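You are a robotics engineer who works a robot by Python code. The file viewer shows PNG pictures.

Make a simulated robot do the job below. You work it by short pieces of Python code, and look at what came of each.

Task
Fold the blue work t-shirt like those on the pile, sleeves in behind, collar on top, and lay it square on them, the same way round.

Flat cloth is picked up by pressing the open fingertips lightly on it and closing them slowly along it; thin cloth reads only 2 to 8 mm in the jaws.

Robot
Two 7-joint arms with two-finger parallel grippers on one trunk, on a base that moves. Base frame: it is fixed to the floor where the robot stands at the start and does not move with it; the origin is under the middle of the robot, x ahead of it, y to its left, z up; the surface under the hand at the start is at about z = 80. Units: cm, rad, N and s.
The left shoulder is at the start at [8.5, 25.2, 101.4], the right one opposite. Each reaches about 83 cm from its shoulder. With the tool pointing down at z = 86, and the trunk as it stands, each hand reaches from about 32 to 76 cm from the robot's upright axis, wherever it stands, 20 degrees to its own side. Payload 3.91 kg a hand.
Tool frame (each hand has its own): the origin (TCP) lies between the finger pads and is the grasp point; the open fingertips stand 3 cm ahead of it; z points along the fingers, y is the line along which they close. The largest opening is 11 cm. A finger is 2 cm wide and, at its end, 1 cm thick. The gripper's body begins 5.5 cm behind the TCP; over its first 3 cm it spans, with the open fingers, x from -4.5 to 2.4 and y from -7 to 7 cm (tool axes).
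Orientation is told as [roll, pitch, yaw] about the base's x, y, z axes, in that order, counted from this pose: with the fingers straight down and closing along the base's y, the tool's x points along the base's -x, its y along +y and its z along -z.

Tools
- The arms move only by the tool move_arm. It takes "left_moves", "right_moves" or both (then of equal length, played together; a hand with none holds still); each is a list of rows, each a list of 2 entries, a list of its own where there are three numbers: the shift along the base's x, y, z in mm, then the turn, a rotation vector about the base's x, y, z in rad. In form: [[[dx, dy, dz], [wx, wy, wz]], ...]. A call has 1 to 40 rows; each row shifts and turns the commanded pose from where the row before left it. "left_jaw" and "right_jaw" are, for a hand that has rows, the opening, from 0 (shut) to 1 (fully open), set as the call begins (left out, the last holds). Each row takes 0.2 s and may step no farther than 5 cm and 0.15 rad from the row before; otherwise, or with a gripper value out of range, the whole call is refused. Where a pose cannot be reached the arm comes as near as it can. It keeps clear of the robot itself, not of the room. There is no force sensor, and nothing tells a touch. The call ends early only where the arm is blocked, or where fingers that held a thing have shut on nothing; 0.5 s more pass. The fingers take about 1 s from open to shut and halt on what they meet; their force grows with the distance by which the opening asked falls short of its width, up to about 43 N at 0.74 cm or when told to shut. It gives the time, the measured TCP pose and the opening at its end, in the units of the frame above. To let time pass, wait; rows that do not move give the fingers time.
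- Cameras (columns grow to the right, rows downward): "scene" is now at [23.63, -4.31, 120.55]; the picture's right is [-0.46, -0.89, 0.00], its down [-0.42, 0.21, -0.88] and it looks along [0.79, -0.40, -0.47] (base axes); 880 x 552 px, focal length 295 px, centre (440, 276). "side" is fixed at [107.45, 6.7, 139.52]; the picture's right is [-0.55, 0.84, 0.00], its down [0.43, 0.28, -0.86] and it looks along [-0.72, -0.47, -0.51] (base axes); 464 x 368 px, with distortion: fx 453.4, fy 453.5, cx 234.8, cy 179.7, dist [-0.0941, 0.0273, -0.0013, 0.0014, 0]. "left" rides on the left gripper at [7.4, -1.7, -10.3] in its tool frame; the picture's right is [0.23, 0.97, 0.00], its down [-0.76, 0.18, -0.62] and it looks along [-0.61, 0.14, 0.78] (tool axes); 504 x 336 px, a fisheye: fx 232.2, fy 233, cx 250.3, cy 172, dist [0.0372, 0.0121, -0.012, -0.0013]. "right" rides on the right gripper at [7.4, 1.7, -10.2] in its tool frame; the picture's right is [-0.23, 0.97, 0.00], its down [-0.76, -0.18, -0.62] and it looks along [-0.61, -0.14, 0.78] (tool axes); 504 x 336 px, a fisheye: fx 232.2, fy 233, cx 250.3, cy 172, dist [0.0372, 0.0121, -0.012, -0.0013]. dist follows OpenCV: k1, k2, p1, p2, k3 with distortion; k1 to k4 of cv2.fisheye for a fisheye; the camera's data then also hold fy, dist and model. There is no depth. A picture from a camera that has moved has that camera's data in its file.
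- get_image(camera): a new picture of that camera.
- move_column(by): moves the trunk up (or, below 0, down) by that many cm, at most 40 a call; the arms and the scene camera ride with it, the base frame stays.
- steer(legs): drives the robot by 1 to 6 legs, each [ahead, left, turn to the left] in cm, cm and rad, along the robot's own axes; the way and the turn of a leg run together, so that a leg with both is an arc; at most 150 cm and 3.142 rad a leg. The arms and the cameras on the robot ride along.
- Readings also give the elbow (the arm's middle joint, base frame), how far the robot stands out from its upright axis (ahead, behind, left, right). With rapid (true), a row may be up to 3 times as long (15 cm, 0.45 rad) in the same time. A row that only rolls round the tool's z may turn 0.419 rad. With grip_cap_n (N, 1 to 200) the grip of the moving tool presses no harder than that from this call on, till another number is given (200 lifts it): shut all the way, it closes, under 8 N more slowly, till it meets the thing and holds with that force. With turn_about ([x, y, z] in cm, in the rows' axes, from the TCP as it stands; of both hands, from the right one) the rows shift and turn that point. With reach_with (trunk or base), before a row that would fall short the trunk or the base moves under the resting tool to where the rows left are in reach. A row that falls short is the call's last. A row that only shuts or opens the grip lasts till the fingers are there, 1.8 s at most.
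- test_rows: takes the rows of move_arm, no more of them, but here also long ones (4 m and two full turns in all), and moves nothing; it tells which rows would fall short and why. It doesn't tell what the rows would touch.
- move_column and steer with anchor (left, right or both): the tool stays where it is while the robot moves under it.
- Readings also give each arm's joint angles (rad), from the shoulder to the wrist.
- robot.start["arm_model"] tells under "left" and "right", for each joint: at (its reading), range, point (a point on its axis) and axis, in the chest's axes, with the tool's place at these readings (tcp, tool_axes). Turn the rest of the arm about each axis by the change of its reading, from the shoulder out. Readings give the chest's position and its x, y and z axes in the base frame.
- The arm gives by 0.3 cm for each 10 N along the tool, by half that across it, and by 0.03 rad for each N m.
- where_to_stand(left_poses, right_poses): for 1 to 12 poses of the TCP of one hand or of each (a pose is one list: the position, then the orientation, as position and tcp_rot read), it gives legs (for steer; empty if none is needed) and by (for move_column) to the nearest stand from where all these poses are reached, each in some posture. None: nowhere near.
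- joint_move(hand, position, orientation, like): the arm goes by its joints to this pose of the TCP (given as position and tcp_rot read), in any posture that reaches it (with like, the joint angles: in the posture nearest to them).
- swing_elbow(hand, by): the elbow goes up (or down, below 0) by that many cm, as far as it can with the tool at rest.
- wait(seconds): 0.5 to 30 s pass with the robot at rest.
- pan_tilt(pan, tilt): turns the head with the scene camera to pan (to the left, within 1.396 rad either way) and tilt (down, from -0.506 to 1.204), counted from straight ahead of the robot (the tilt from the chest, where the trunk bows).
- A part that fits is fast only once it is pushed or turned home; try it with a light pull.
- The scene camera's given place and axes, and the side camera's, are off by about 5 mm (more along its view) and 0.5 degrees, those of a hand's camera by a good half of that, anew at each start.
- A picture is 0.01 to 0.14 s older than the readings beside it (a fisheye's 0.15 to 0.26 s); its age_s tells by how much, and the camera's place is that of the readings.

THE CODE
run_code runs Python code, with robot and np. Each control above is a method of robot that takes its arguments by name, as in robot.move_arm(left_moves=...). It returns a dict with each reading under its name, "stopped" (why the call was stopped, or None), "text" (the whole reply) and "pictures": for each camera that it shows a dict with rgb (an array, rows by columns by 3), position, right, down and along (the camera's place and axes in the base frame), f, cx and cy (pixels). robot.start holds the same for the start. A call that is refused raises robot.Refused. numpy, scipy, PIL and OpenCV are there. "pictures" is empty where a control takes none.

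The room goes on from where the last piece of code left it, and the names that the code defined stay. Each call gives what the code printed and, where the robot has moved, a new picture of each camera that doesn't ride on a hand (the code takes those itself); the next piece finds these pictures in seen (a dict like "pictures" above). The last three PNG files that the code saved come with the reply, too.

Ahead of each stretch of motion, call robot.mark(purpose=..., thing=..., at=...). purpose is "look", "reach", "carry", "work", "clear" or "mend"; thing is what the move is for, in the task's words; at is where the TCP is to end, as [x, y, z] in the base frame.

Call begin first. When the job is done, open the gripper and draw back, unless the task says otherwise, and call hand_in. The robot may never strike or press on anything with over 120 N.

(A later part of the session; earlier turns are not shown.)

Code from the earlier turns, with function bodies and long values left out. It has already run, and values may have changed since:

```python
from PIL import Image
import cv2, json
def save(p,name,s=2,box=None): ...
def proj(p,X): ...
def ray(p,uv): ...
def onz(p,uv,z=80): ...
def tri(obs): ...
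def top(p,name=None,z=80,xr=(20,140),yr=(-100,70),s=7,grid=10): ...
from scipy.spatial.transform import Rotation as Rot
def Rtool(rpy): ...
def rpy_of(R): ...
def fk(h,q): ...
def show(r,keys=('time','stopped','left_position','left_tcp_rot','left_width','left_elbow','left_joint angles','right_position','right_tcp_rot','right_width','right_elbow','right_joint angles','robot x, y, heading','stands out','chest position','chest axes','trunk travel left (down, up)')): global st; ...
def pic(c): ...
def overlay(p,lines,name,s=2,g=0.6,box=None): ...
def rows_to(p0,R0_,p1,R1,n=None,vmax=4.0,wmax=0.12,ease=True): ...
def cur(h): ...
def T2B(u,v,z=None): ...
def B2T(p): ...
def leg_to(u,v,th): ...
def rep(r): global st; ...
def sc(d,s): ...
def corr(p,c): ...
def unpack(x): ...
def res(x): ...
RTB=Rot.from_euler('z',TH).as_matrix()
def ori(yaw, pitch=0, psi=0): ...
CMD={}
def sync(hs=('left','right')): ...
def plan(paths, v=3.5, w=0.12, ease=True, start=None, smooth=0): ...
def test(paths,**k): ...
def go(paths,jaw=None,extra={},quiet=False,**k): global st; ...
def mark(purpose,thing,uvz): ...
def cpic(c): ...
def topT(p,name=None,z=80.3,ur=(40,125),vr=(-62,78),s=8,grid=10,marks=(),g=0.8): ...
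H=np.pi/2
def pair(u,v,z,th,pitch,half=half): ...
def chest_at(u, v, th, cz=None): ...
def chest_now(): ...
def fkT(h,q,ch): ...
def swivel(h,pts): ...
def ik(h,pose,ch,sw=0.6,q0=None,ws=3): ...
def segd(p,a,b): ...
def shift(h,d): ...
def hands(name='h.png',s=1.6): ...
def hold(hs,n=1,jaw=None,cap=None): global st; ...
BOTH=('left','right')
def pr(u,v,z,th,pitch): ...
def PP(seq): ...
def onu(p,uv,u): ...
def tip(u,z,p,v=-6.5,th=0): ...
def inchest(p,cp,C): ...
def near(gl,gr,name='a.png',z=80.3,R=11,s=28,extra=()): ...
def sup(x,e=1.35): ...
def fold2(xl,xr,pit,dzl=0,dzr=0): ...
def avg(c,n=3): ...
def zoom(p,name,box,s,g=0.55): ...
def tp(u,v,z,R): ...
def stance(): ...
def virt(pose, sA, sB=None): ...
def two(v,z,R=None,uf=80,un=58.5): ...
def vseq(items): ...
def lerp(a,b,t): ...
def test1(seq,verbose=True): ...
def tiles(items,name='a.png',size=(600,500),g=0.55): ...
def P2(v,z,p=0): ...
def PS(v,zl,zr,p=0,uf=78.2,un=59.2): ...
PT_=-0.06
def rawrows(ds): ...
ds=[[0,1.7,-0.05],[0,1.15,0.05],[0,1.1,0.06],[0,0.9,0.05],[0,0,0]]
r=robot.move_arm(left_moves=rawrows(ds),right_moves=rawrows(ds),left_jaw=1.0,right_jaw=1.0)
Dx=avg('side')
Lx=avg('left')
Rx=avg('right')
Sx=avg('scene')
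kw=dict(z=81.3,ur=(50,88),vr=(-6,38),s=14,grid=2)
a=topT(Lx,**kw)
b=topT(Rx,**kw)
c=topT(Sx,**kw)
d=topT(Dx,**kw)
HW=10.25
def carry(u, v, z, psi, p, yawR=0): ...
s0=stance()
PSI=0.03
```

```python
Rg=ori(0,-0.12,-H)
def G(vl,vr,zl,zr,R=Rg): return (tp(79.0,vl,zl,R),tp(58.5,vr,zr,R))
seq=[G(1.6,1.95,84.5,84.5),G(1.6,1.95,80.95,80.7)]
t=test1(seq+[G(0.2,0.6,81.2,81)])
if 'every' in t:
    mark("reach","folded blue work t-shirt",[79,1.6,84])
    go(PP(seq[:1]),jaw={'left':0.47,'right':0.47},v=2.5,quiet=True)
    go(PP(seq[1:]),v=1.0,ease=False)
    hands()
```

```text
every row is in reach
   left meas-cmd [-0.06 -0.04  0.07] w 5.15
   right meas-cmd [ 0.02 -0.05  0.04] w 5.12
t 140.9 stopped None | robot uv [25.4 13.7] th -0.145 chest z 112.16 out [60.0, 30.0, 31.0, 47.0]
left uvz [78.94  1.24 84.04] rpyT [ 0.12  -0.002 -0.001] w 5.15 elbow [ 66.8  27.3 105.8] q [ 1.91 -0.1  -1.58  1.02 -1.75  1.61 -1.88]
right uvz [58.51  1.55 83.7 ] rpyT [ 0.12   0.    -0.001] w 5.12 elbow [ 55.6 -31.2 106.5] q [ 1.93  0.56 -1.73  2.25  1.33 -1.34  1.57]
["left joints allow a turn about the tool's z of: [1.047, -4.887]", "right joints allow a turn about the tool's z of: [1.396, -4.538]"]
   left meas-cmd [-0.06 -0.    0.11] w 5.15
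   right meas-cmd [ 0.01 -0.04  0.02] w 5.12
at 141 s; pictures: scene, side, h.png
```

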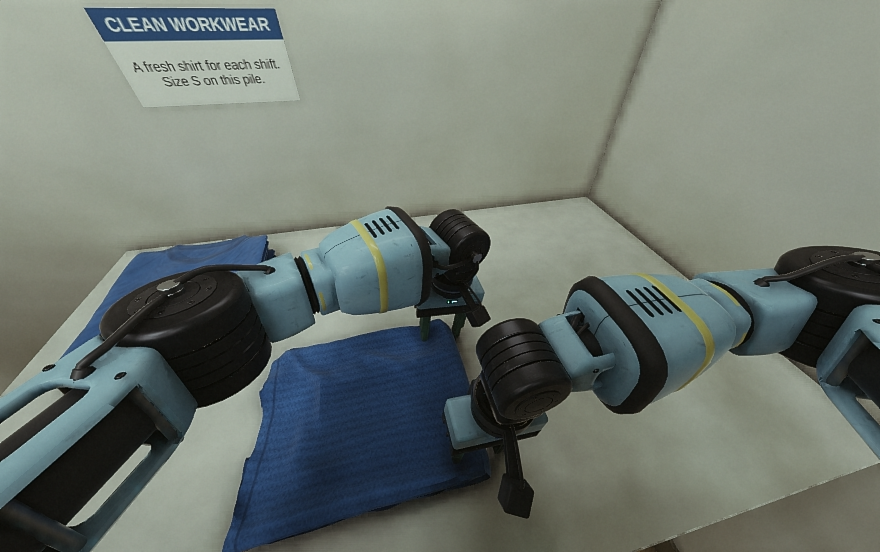

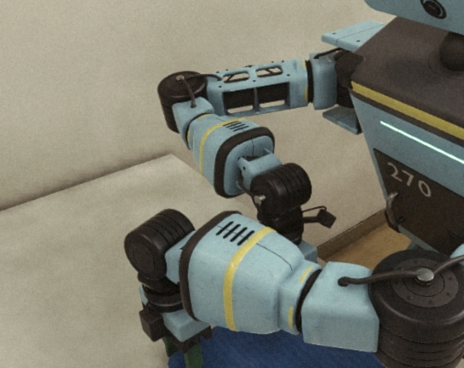

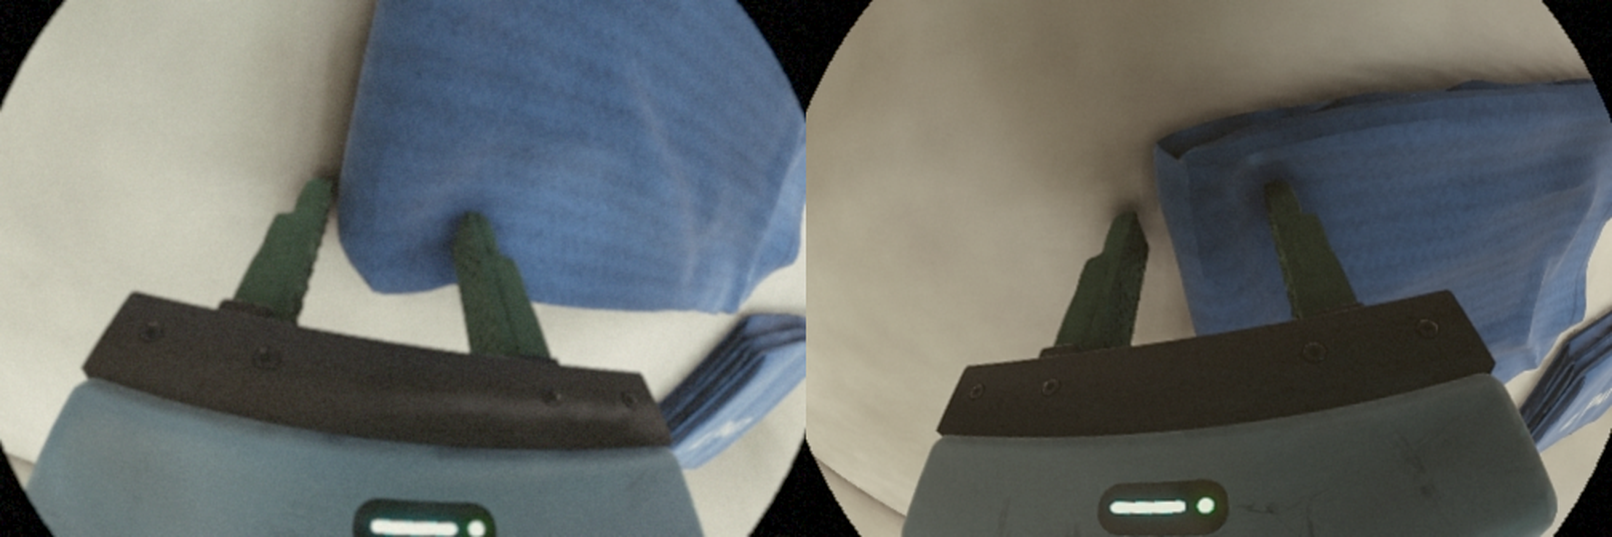

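```python
mark("carry","folded blue work t-shirt",[79,0,84])
go({'left':[shift('left',[0,-1.4,0.2])],'right':[shift('right',[0,-1.2,0.1])]},jaw={'left':0,'right':0},extra=dict(grip_cap_n=7.5),v=0.11,ease=False,quiet=True)
hold(BOTH,1,jaw=0,cap=200)
hands(); zoom(avg('side'),'b.png',(120,260,360,368),6)
```

```text
left meas-cmd [0.02 0.03 0.18] w 1.15
   right meas-cmd [ 0.02 -0.08  0.14] w 1.57
t 145.2 None [(0.81, array([-0.03,  0.02,  0.17])), (0.87, array([0.06, 0.01, 0.22]))]
at 145 s; pictures: scene, side, h.png, b.png
```

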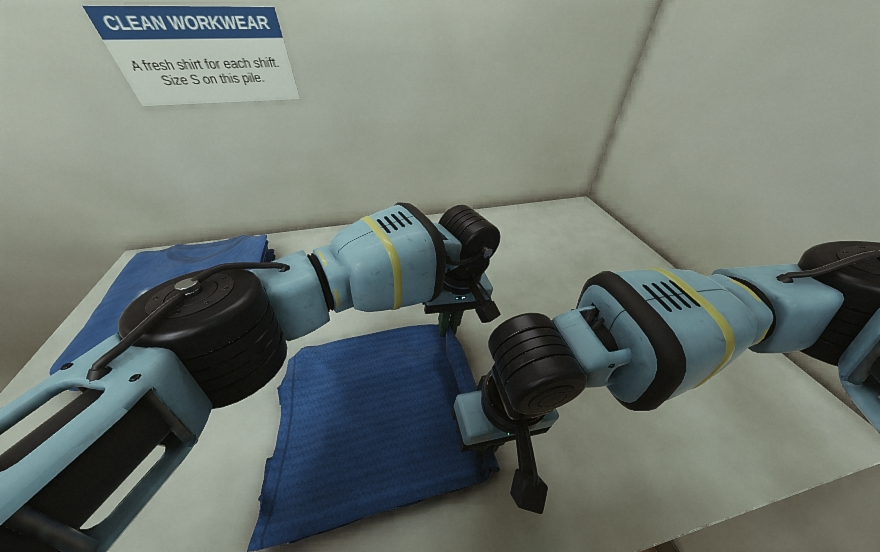

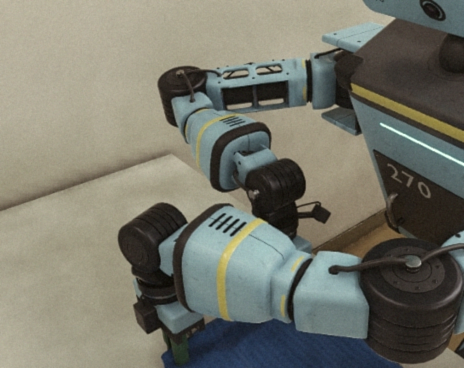

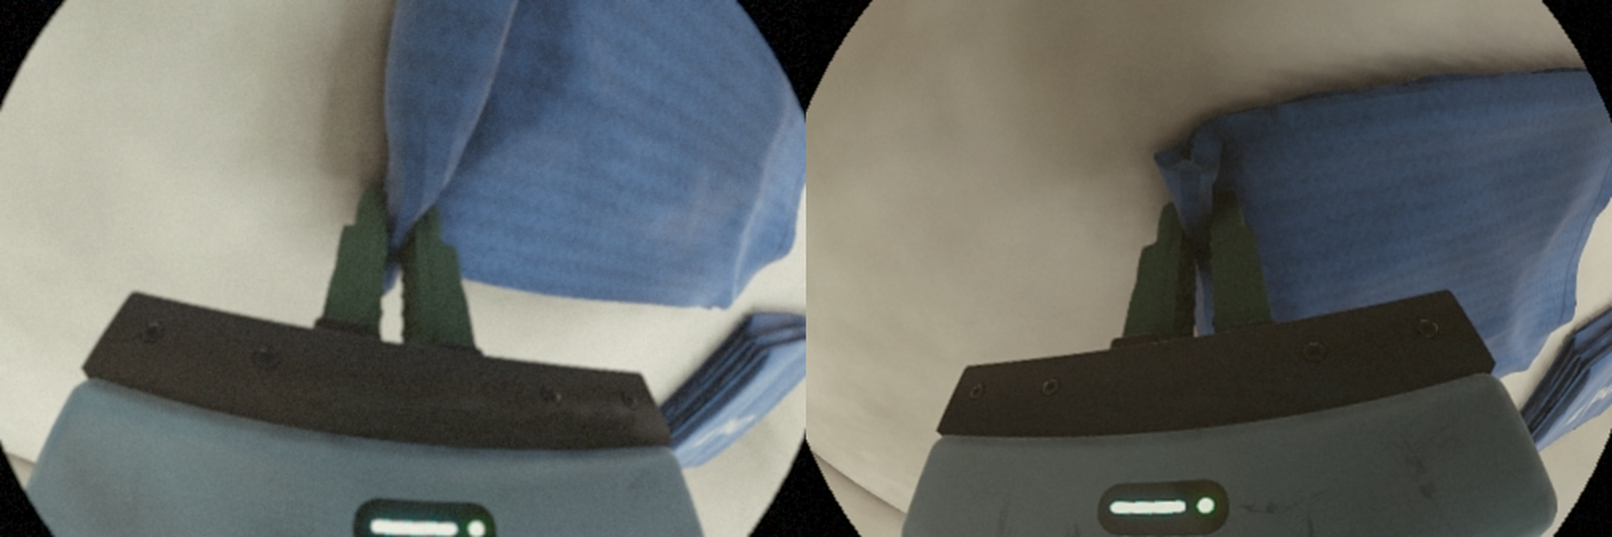

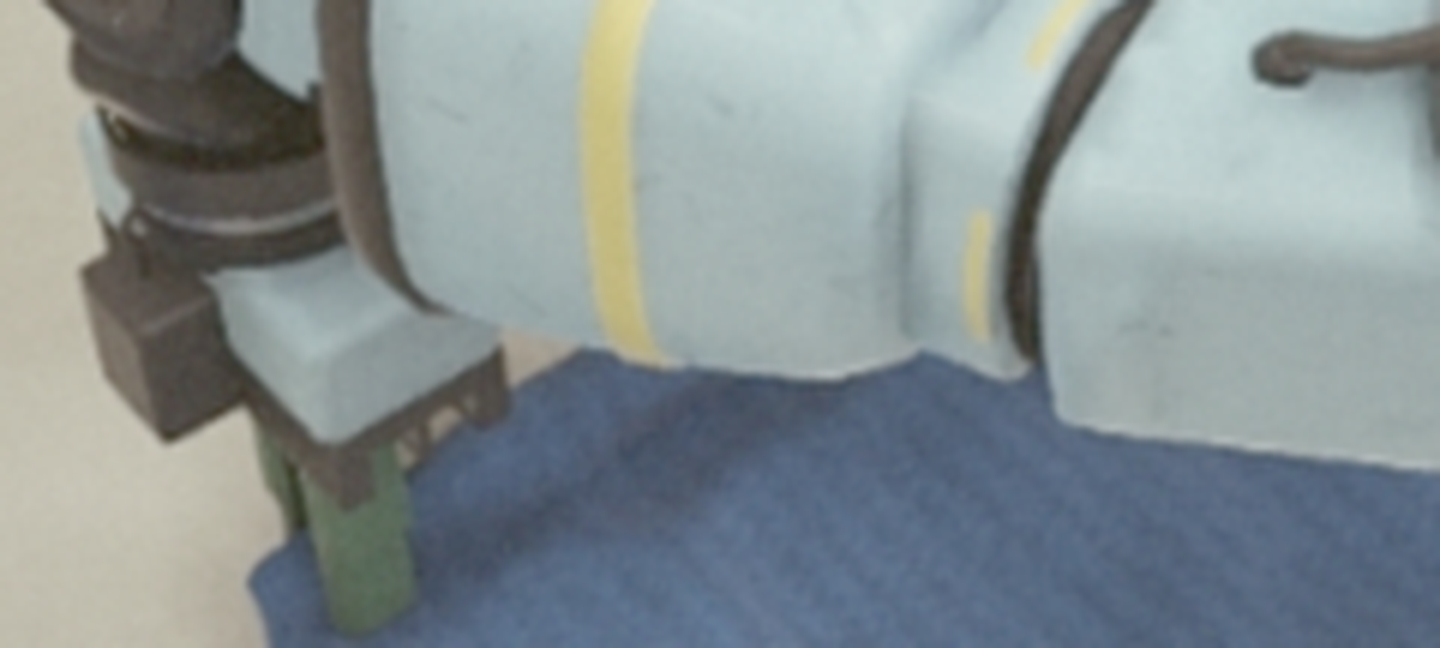

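```python
seq=[carry(68.75,2,85,-H,-0.05),carry(68.75,9,97,-H,0.05),carry(69.5,15,110,-H+0.03,0.15),carry(72,16,117,-H+0.25,0.3),carry(77,15,120,-1.0,0.5)]
t=test1(seq)
if 'every' in t:
    mark("carry","folded blue work t-shirt",[85,21,123])
    go(PP(seq),v=2.2,w=0.08,smooth=1)
    hands(); zoom(avg('side'),'b.png',(0,0,464,368),3,g=0.7)
```

```text
right hand would fall short: row 4, 5 (row 4: the arm would meet the robot's body; short by 2.5 cm and 0.087 rad
at 145 s; pictures: scene, side
```

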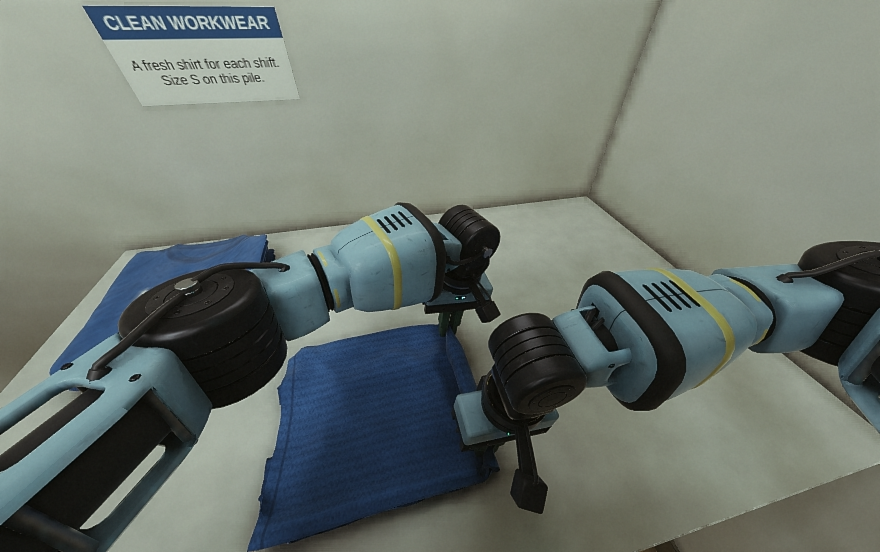

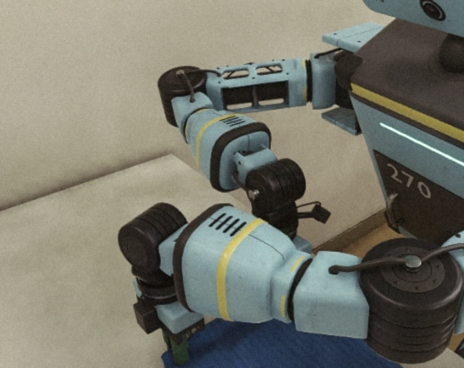

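```python
sF=(35.8,21,0.3); s0=stance()
pre=vseq([(carry(92,49,121,PSI,0.9),sF)])[0]
seq=[carry(68.75,2,85,-H,-0.05),carry(68.75,7,97,-H,0.08),carry(69.5,10,110,-H+0.03,0.22),carry(72,11,116.5,-H+0.2,0.35),carry(79,13,119.5,-1.0,0.6),pre]
rows,_=plan(PP(seq),v=2.2,w=0.08,smooth=1); print(len(rows['left']))
t=robot.test_rows(left_moves=rows['left'],right_moves=rows['right'])['text']; print(t)
if 'every' in t:
    mark("carry","folded blue work t-shirt",pre[0][0])
    go(PP(seq),v=2.2,w=0.08,smooth=1)
    hands(); zoom(avg('side'),'b.png',(0,0,464,368),3,g=0.7)
```

```text
34
right hand would fall short: row 19, 20, 21, 22, 23, 24 (row 19: the arm would meet the robot's body; short by 0.5 cm and 0.017 rad; another posture of the arm reaches the last pose; with reach_with the robot looks for a place from which the rows are in reach)
at 145 s; pictures: scene, side
```

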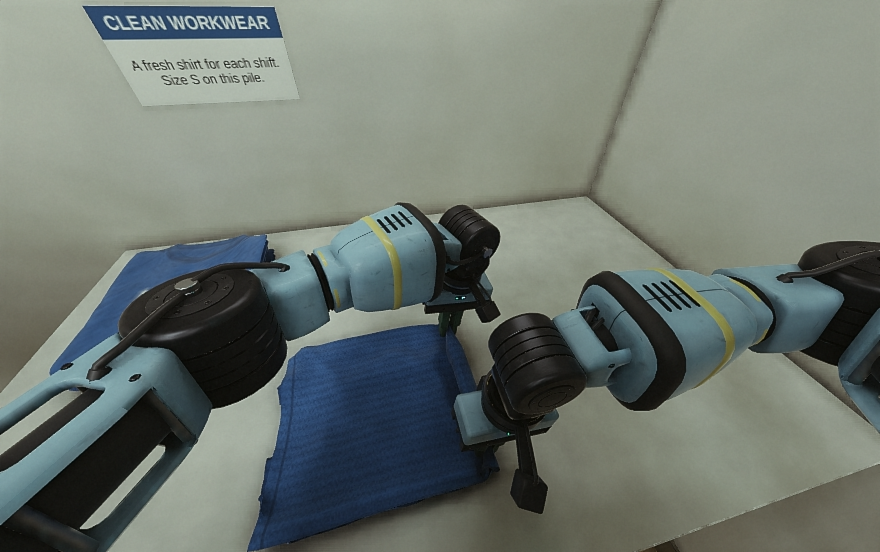

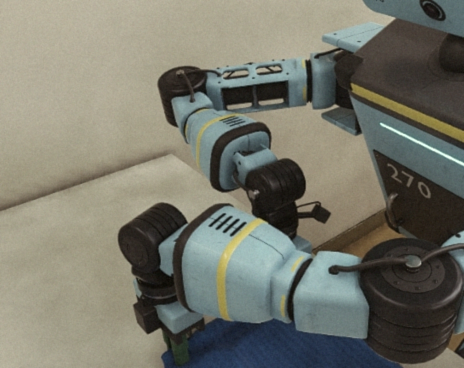

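```python
cands=[
[carry(68.75,2,85,-H,-0.05),carry(69,6,97,-H,0.08),carry(71,7,110,-H+0.08,0.25),carry(76,7,116.5,-H+0.3,0.45),carry(82,10,119.5,-0.95,0.65),pre],
[carry(68.75,2,85,-H,-0.05),carry(69,4,97,-H,0.08),carry(72,4,109,-H+0.1,0.3),carry(77,4,116,-H+0.35,0.55),carry(83,9,119,-0.9,0.75),pre],
[carry(68.75,2,85,-H,-0.05),carry(69,7,97,-H,0.08),carry(73,9,109,-H+0.15,0.25),carry(79,10,116,-H+0.45,0.5),carry(84,12,119,-0.8,0.75),pre]]
for seq in cands:
    rows,_=plan(PP(seq),v=2.2,w=0.08,smooth=1)
    t=robot.test_rows(left_moves=rows['left'],right_moves=rows['right'])['text']; print(len(rows['left']),t[:150])
    if 'every' in t: break
if 'every' in t:
    mark("carry","folded blue work t-shirt",pre[0][0])
    go(PP(seq),v=2.2,w=0.08,smooth=1)
    hands(); zoom(avg('side'),'b.png',(0,0,464,368),3,g=0.7)
```

```text
32 every row is in reach
t 152.0 stopped None | robot uv [25.4 13.7] th -0.145 chest z 112.0 out [66.0, 30.0, 53.0, 32.0]
left uvz [ 90.14  25.13 122.96] rpyT [-0.901  0.     1.154] w 0.73 elbow [ 64.1  54.  118. ] q [ 2.29  0.72 -1.13  1.66 -1.91  1.42 -0.93]
right uvz [ 81.86   6.29 122.86] rpyT [-0.902  0.002  1.154] w 0.76 elbow [ 55.1 -15.4 131.2] q [ 2.73  0.08 -1.66  1.44  1.32 -1.65 -0.01]
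["left joints allow a turn about the tool's z of: [2.094, -4.363]", "right joints allow a turn about the tool's z of: [3.142, -2.967]"]
   left meas-cmd [0.03 0.06 0.1 ] w 0.73
   right meas-cmd [ 0.01 -0.02 -0.  ] w 0.76
at 153 s; pictures: scene, side, h.png, b.png
```

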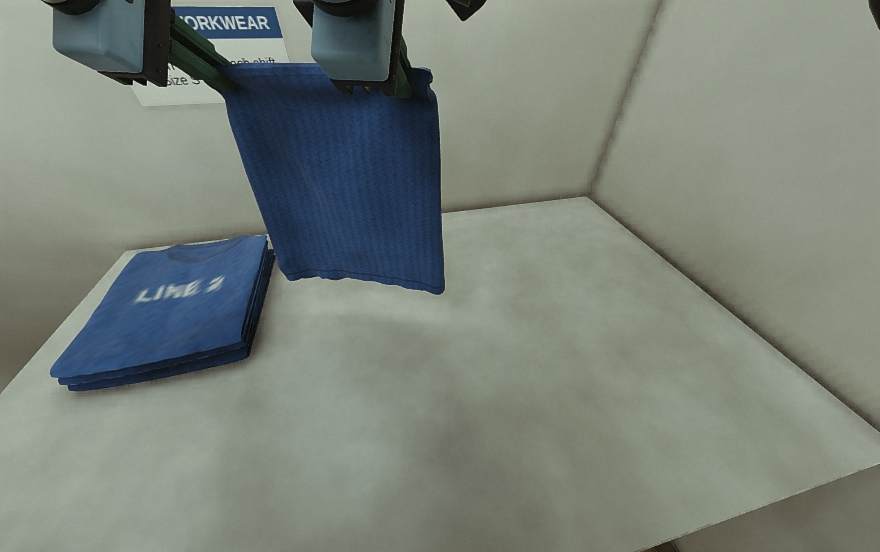

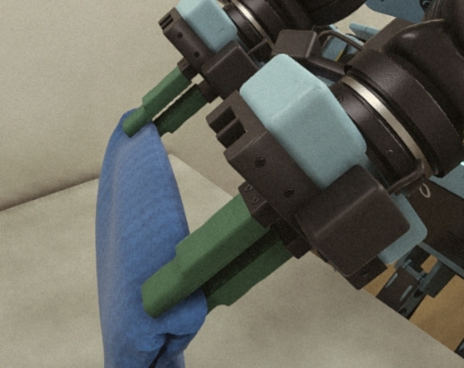

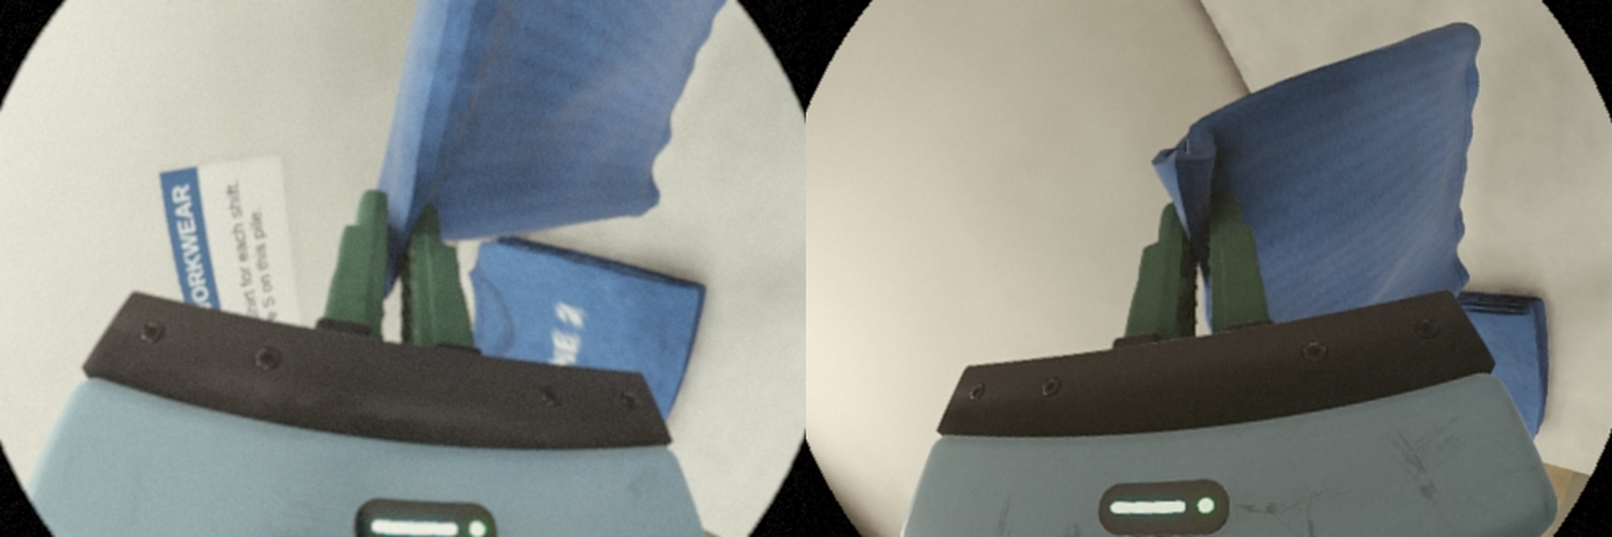

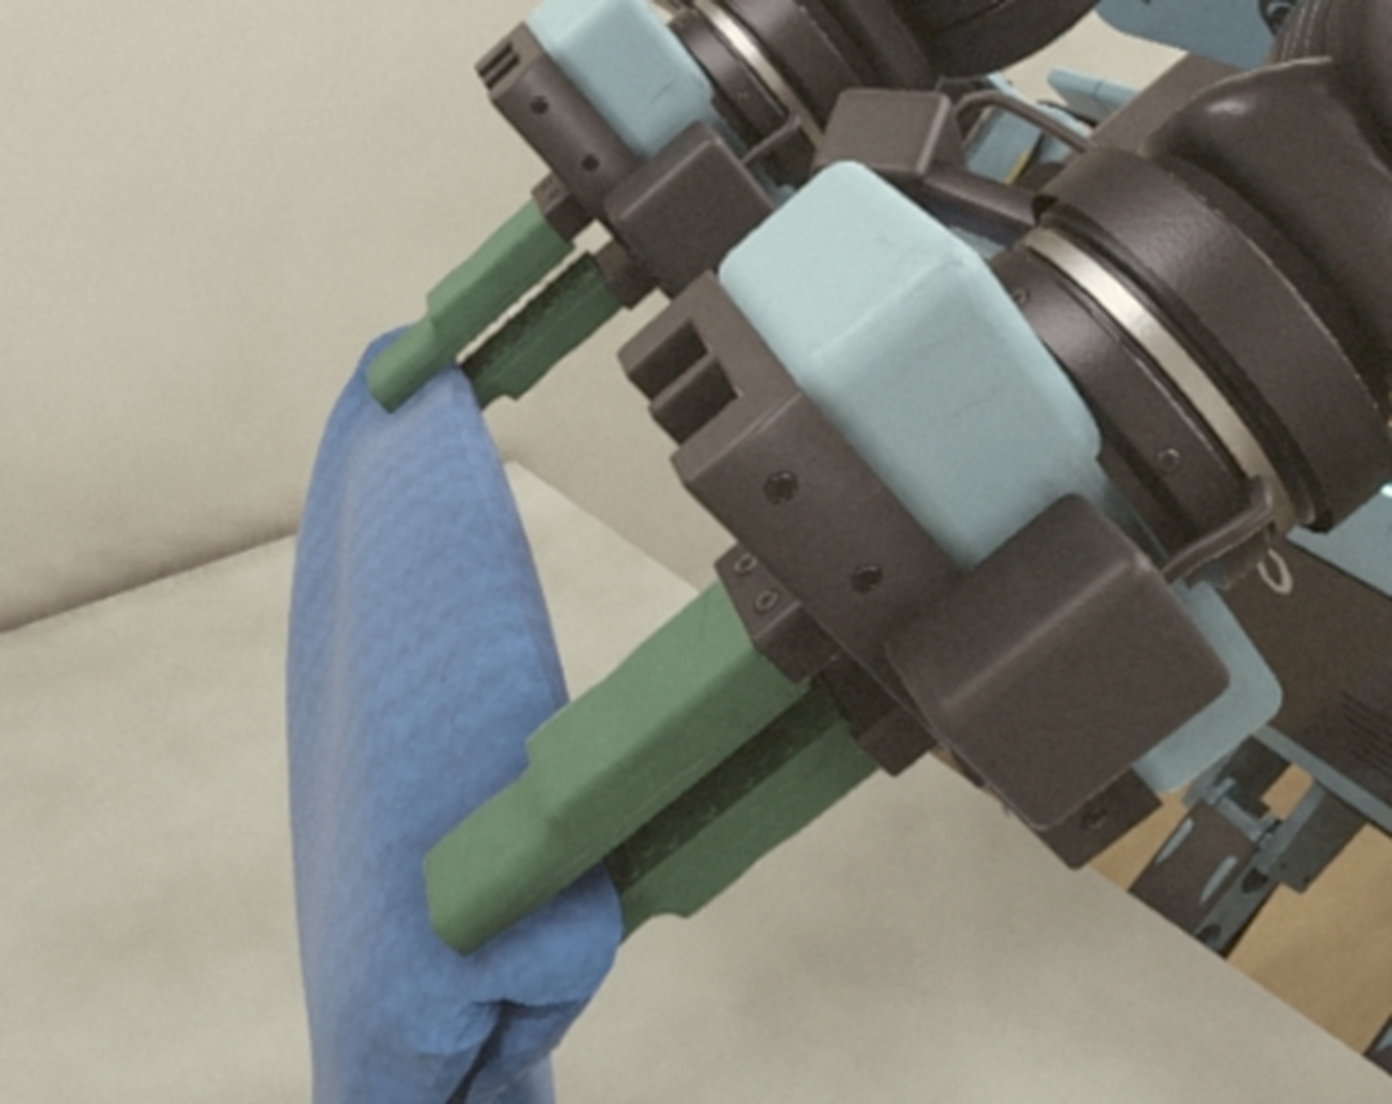

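```python
def legs_via(pts):
    out=[]; cur_=stance()
    for p in pts:
        d=np.array(p[:2])-cur_[:2]; h=cur_[2]; t=p[2]-h
        d=np.array([[np.cos(h),np.sin(h)],[-np.sin(h),np.cos(h)]])@d
        if abs(t)>1e-4: d=np.linalg.solve(np.array([[np.sin(t),-(1-np.cos(t))],[1-np.cos(t),np.sin(t)]])/t,d)
        out.append([float(d[0]),float(d[1]),float(t)]); cur_=p
    return out
lg=legs_via([(34.8,16,0.17),(35.6,20.6,0.3)]); print(lg)
mark("carry","folded blue work t-shirt",[90,59,123])
rep(robot.steer(legs=lg)); sync()
Sx=avg('scene'); topT(Sx,'a.png',z=85.3,ur=(76,124),vr=(28,74),s=20,grid=5); hands()
```

```text
[[9.503063674985675, 2.226597158760165, 0.31499999999999995], [1.850391915502654, 4.290312038305135, 0.12999999999999998]]
t 155.5 stopped None | robot uv [35.5 21. ] th 0.303 chest z 111.98 out [66.0, 30.0, 53.0, 32.0]
left uvz [ 89.3   58.62 122.94] rpyT [-0.9   -0.002  1.594] w 0.73 elbow [ 53.5  73.6 118. ] q [ 2.29  0.72 -1.13  1.66 -1.91  1.42 -0.93]
right uvz [ 89.93  38.05 122.86] rpyT [-0.902  0.     1.594] w 0.76 elbow [ 74.9   7.1 131.2] q [ 2.73  0.08 -1.66  1.44  1.32 -1.64 -0.01]
at 157 s; pictures: scene, side, a.png, h.png
```

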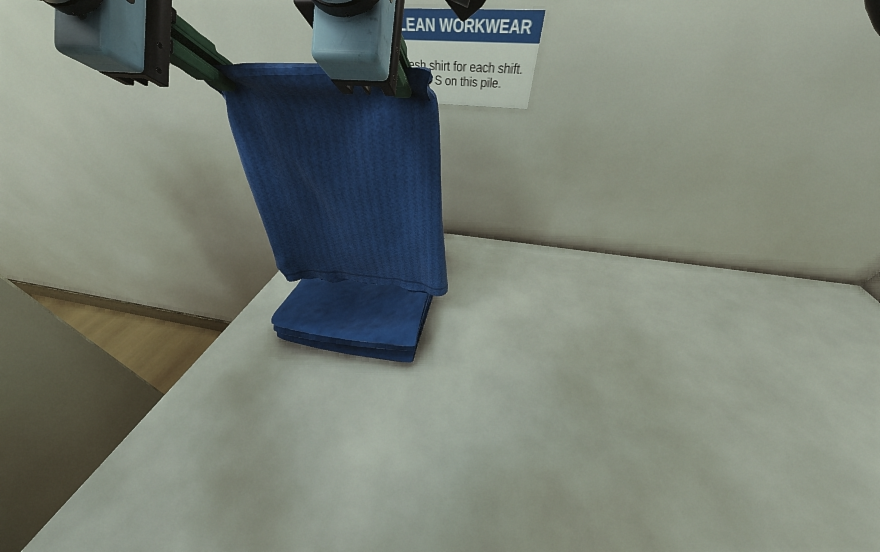

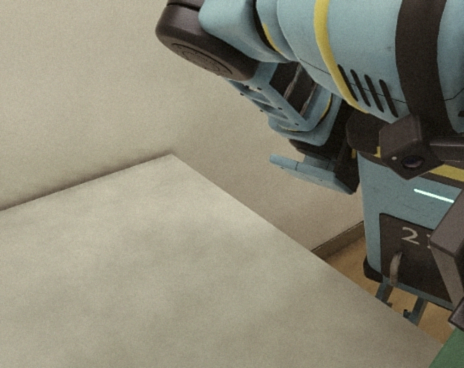

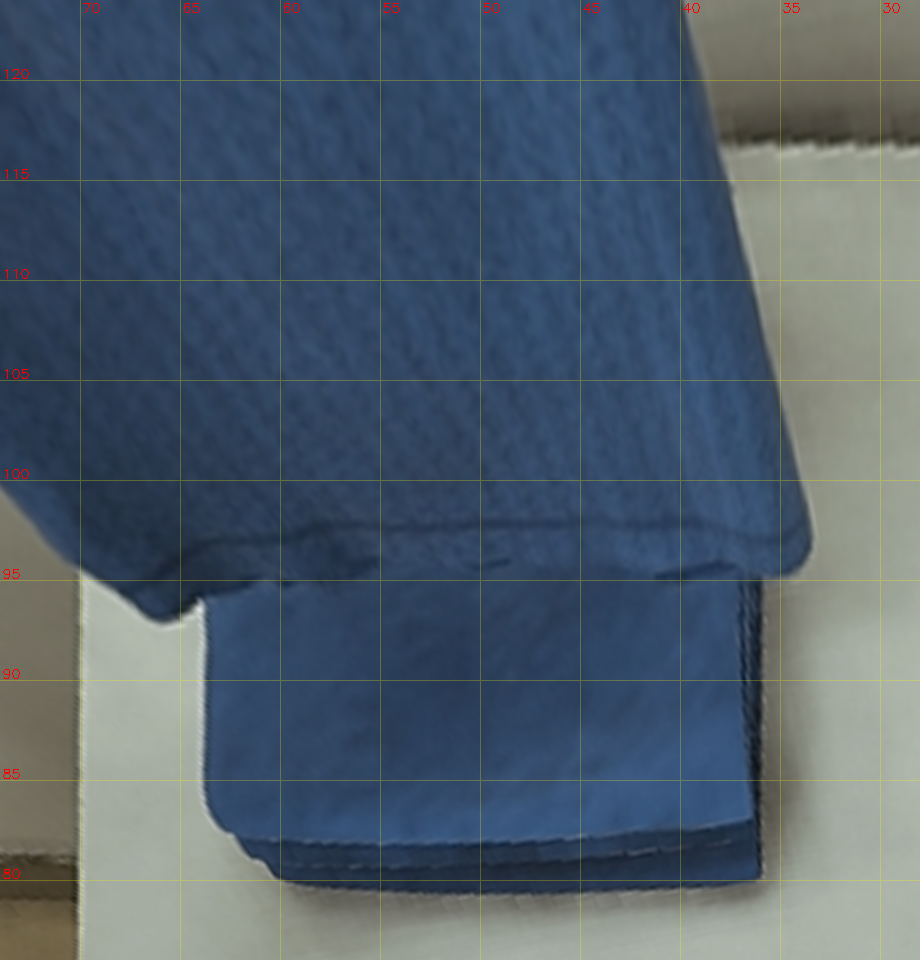

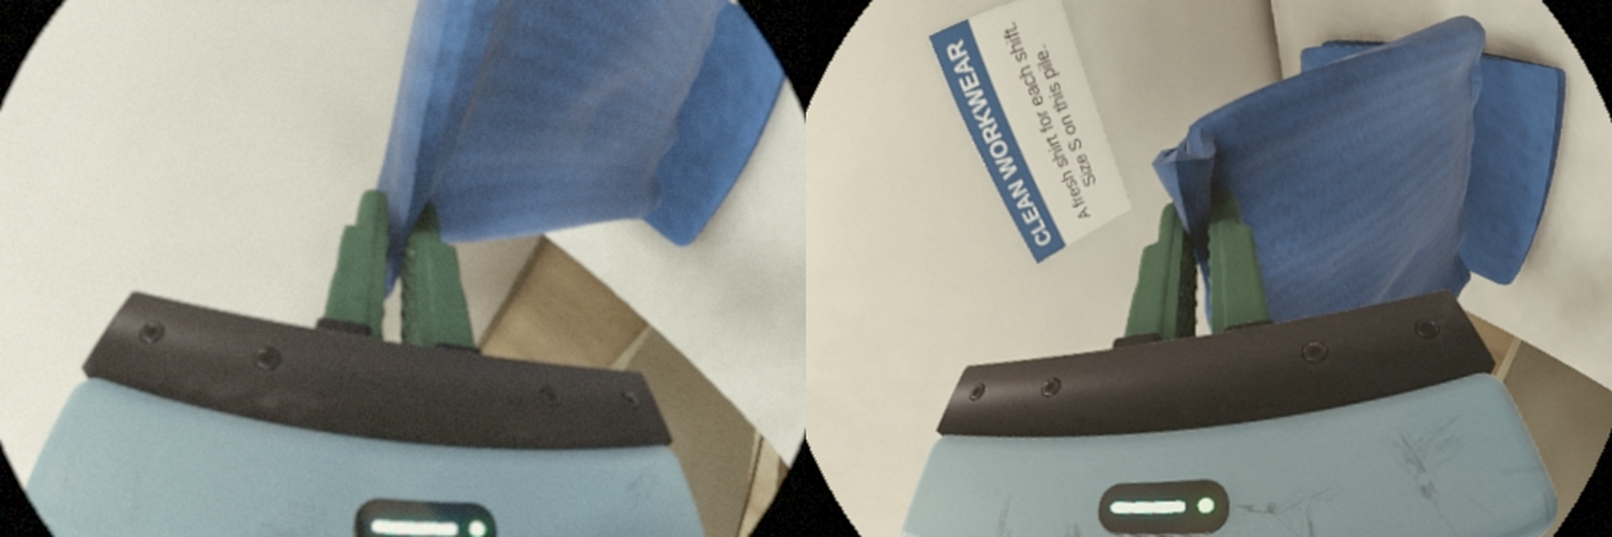

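```python
Lx=avg('left'); Rx=avg('right'); Sx=avg('scene')
tiles([(Sx,(260,230,460,310))],'b.png',size=(1600,640))
for n,o in dict(RB=[(Sx,(445,293.5)),(Rx,(418,13.5))],LB=[(Sx,(287,280.5)),(Rx,(414,176)),(Lx,(410,131))],RT=[(Sx,(431,69)),(Rx,(238,79))]).items():
    X,e=tri(o); print(n,B2T(X).round(1),e)
print([ (CMD[h][0]+3*CMD[h][1][:,2]).round(1) for h in BOTH])
for ut in (117,118,119):
    print(ut); test1([carry(106,50.6,122,PSI,1.3),carry(ut,51.4,120,PSI,1.55),carry(ut,51.4,118,PSI,1.55),carry(ut-3,51.3,115,PSI,1.45),carry(102,51,103,PSI,1.15),carry(92,50.6,93,PSI,0.95),carry(85.8,50.4,87.8,PSI,0.85),carry(80,50.4,90,PSI,0.7)])
```

```text
RB [90.3 32.7 91.5] [array([-0.,  0.]), array([ 0. , -0.1])]
LB [86.8 59.3 92.7] [array([ 2.6, -0.5]), array([0.5, 0.5]), array([-0.1,  1.9])]
RT [ 88.3  33.5 123.2] [array([7.1, 1.9]), array([ 3. , 16.4])]
[array([ 91.6,  58.7, 121.1]), array([ 92.3,  38.1, 121. ])]
117
    every row is in reach
118
    every row is in reach
119
    right hand would fall short: row 2 (row 2: the arm would meet the robot's body; short by 1.1 cm and 0.017 rad
at 157 s; pictures: scene, side, b.png
```

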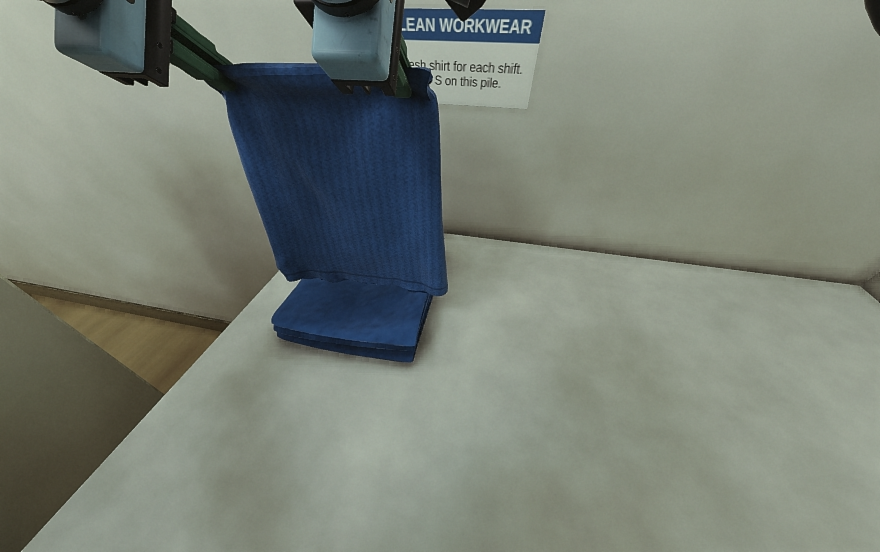

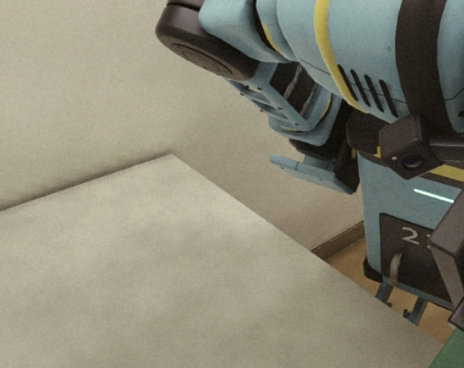

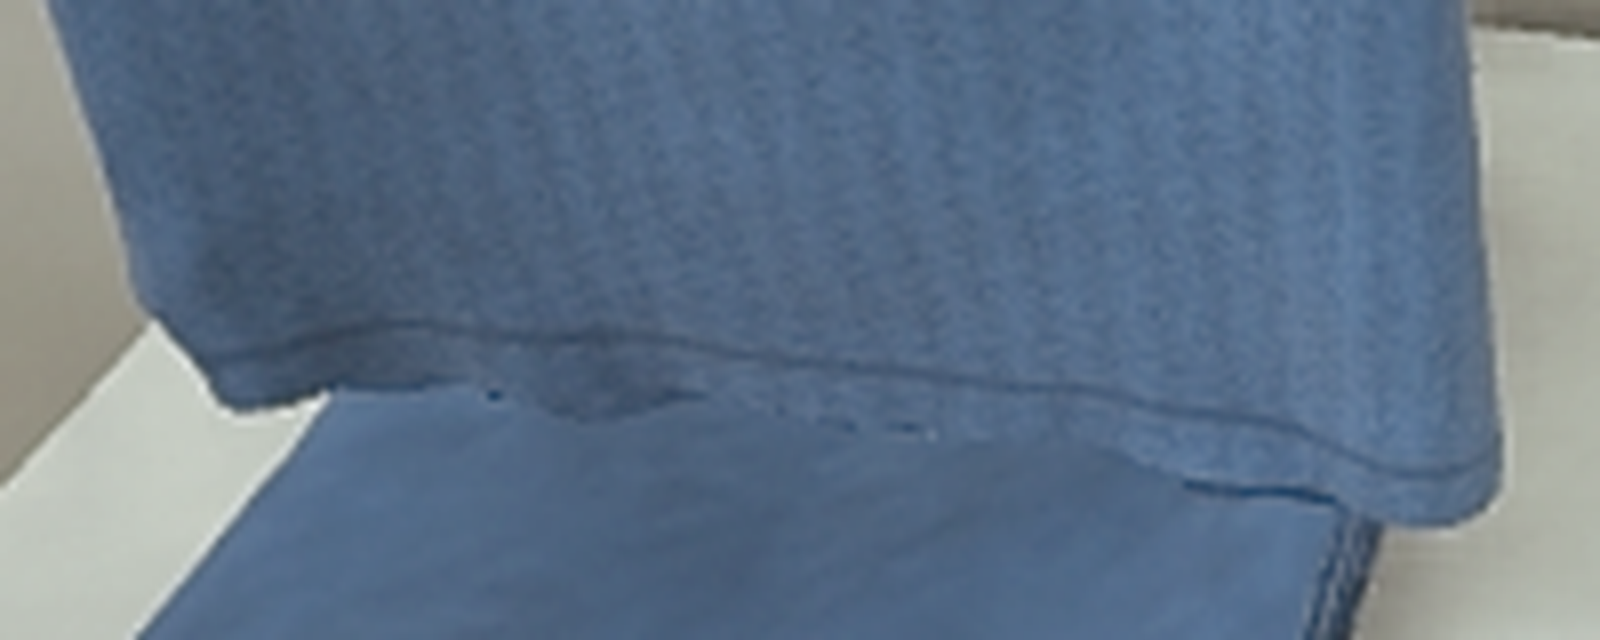

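```python
def front(p,u0,name=None,vr=(28,68),zr=(84,126),s=16):
    zs=zr[1]-(np.arange(int((zr[1]-zr[0])*s))+.5)/s; vs=vr[1]-(np.arange(int((vr[1]-vr[0])*s))+.5)/s
    Zz,V=np.meshgrid(zs,vs,indexing='ij'); Xb=np.stack([u0-0.03*(V-48),V,Zz],-1)@RTB.T
    uv=(proj(p,Xb)-0.5).astype(np.float32)
    im=cv2.remap((255*(p['rgb']/255.)**0.6).astype(np.uint8),uv[...,0],uv[...,1],cv2.INTER_CUBIC).copy(); ov=im.copy()
    for z in range(85,int(zr[1]),5):
        r=int((zr[1]-z)*s); cv2.line(ov,(0,r),(im.shape[1],r),(255,255,0),1); [cv2.putText(I,str(z),(2,r-2),0,0.45,(255,0,0),1) for I in(im,ov)]
    for y in range(int(vr[0]),int(vr[1]),2):
        cc=int((vr[1]-y)*s); cv2.line(ov,(cc,0),(cc,im.shape[0]),(255,255,0),1); [cv2.putText(I,str(y),(cc+2,12),0,0.4,(255,0,0),1) for I in(im,ov)]
    return cv2.addWeighted(im,0.75,ov,0.25,0)
Image.fromarray(np.hstack([front(Sx,91),front(Rx,91),front(Lx,91)])).save('a.png')
print(B2T(Sx['position']),B2T(Rx['position']),B2T(Lx['position']))
```

```text
[ 55.94275766  26.79346185 127.85628483] [ 80.56911456  30.29927357 127.89897462] [ 82.30256002  51.10205588 130.25724948]
at 157 s; pictures: a.png
```

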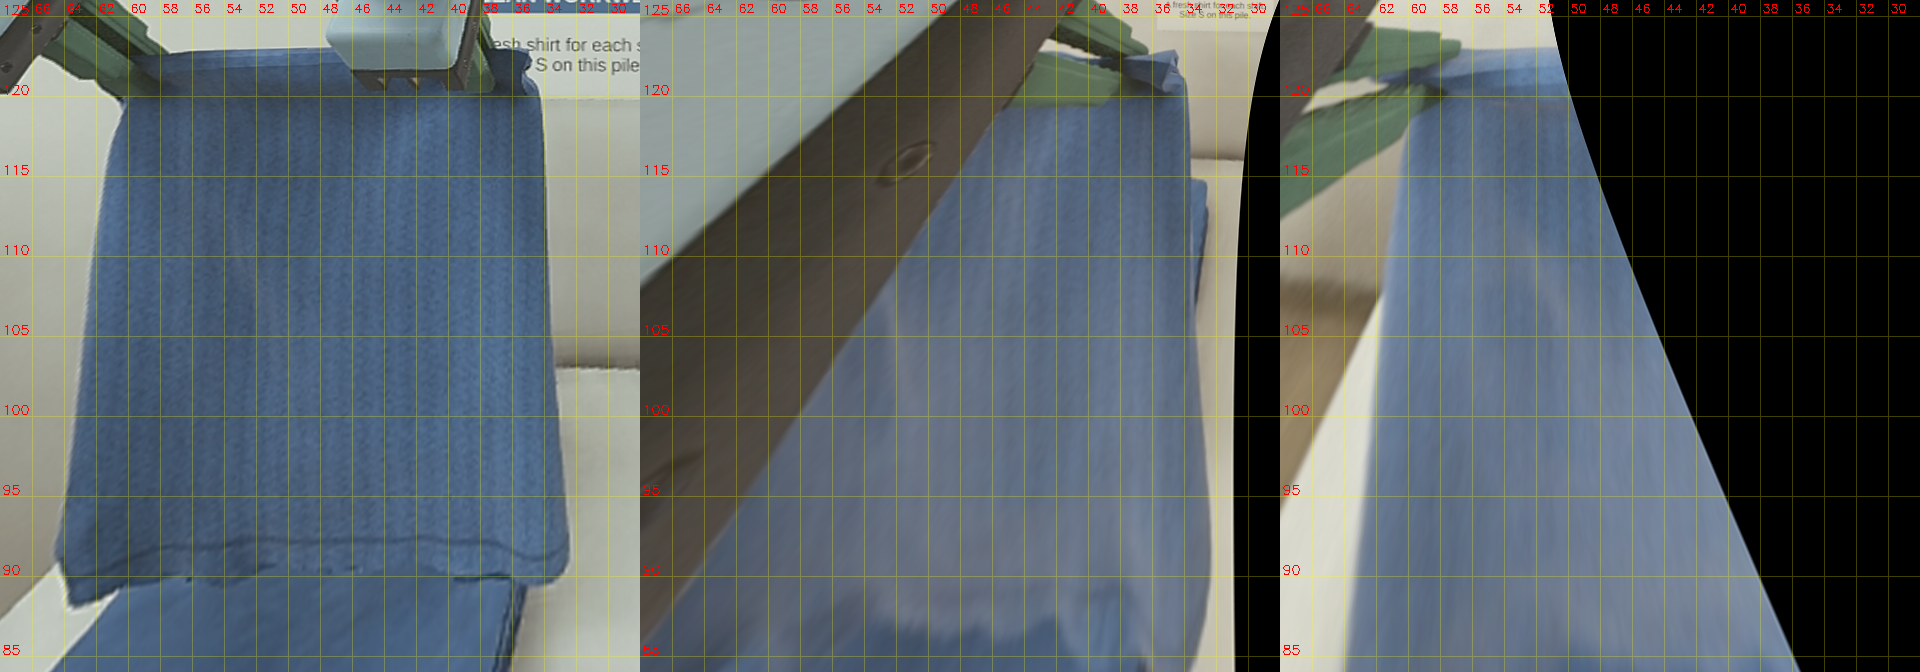

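```python
best=None
for ut,yr in [(119,0.12),(118.5,0.1),(118,0.1),(118,0.05),(117.5,0.1),(117,0.1)]:
    seq=[carry(104,51,121.5,PSI,1.25,yr/2),carry(ut,52.8,120,PSI,1.5,yr)]
    rest=[carry(ut,52.8,115,PSI,1.5,yr),carry(ut-4,52.6,113.5,PSI,1.45,yr),carry(102,52,103,PSI,1.15),carry(92,51.4,93,PSI,0.95),carry(85.5,51,87.8,PSI,0.85)]
    print(ut,yr); t=test1(seq+rest)
    if 'every' in t: best=(ut,yr); break
if best:
    mark("carry","folded blue work t-shirt",seq[-1][0][0])
    go(PP(seq),v=2.2,w=0.08,smooth=1)
    Lx=avg('left'); Rx=avg('right'); Sx=avg('scene')
    tiles([(Sx,(270,90,430,330)),(Lx,(230,0,504,240)),(Rx,(230,0,504,240))],'b.png',size=(600,700))
```

```text
119 0.12
    left hand would fall short: row 2 (row 2: the arm is stretched; short by 0.7 cm and 0.017 rad
118.5 0.1
    every row is in reach
t 160.8 stopped None | robot uv [35.5 21.1] th 0.303 chest z 111.95 out [92.0, 30.0, 33.0, 32.0]
left uvz [114.81  62.9  120.21] rpyT [-1.494  0.     1.603] w 0.73 elbow [ 66.   57.3 115.4] q [ 2.17  0.09 -1.08  0.35 -1.87  0.33 -1.71]
right uvz [115.83  42.25 120.16] rpyT [-1.497  0.     1.699] w 0.73 elbow [ 76.6  16.8 118.6] q [ 2.35 -0.19 -1.96  0.48  0.65 -0.81 -0.13]
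['left hand out of reach, approached as far as the arm can: row 15 (row 15: the arm is stretched; short by 0.3 cm and 0.0 rad)', "left joints allow a turn about the tool's z of: [1.396, -4.887]", "right joints allow a turn about the tool's z of: [3.316, -0.524]"]
   left meas-cmd [-0.39 -0.05 -0.  ] w 0.73
   right meas-cmd [-0.01  0.08 -0.05] w 0.73
!! None llow a turn about the tool's z of: [1.396, -4.887]
right joints allow a turn about the tool's z of: [3.316, -0.524]
trunk travel left (down, up): [-37.5, 14.0]
robot x, y, heading: [40.35, 8.63, -0.022]
stands out: [92.0, 30.0, 33.0, 32.0]
chest position: [45.43, 8.33, 111.95]
chest axes: [[0.8741, -0.0211, -0.4852], [0.0241, 0.9997, 0.0], [0.4851, -0.0117, 0.8744]]
head pan, tilt: [-0.101, 0.752]
at 162 s; pictures: scene, side, b.png
```

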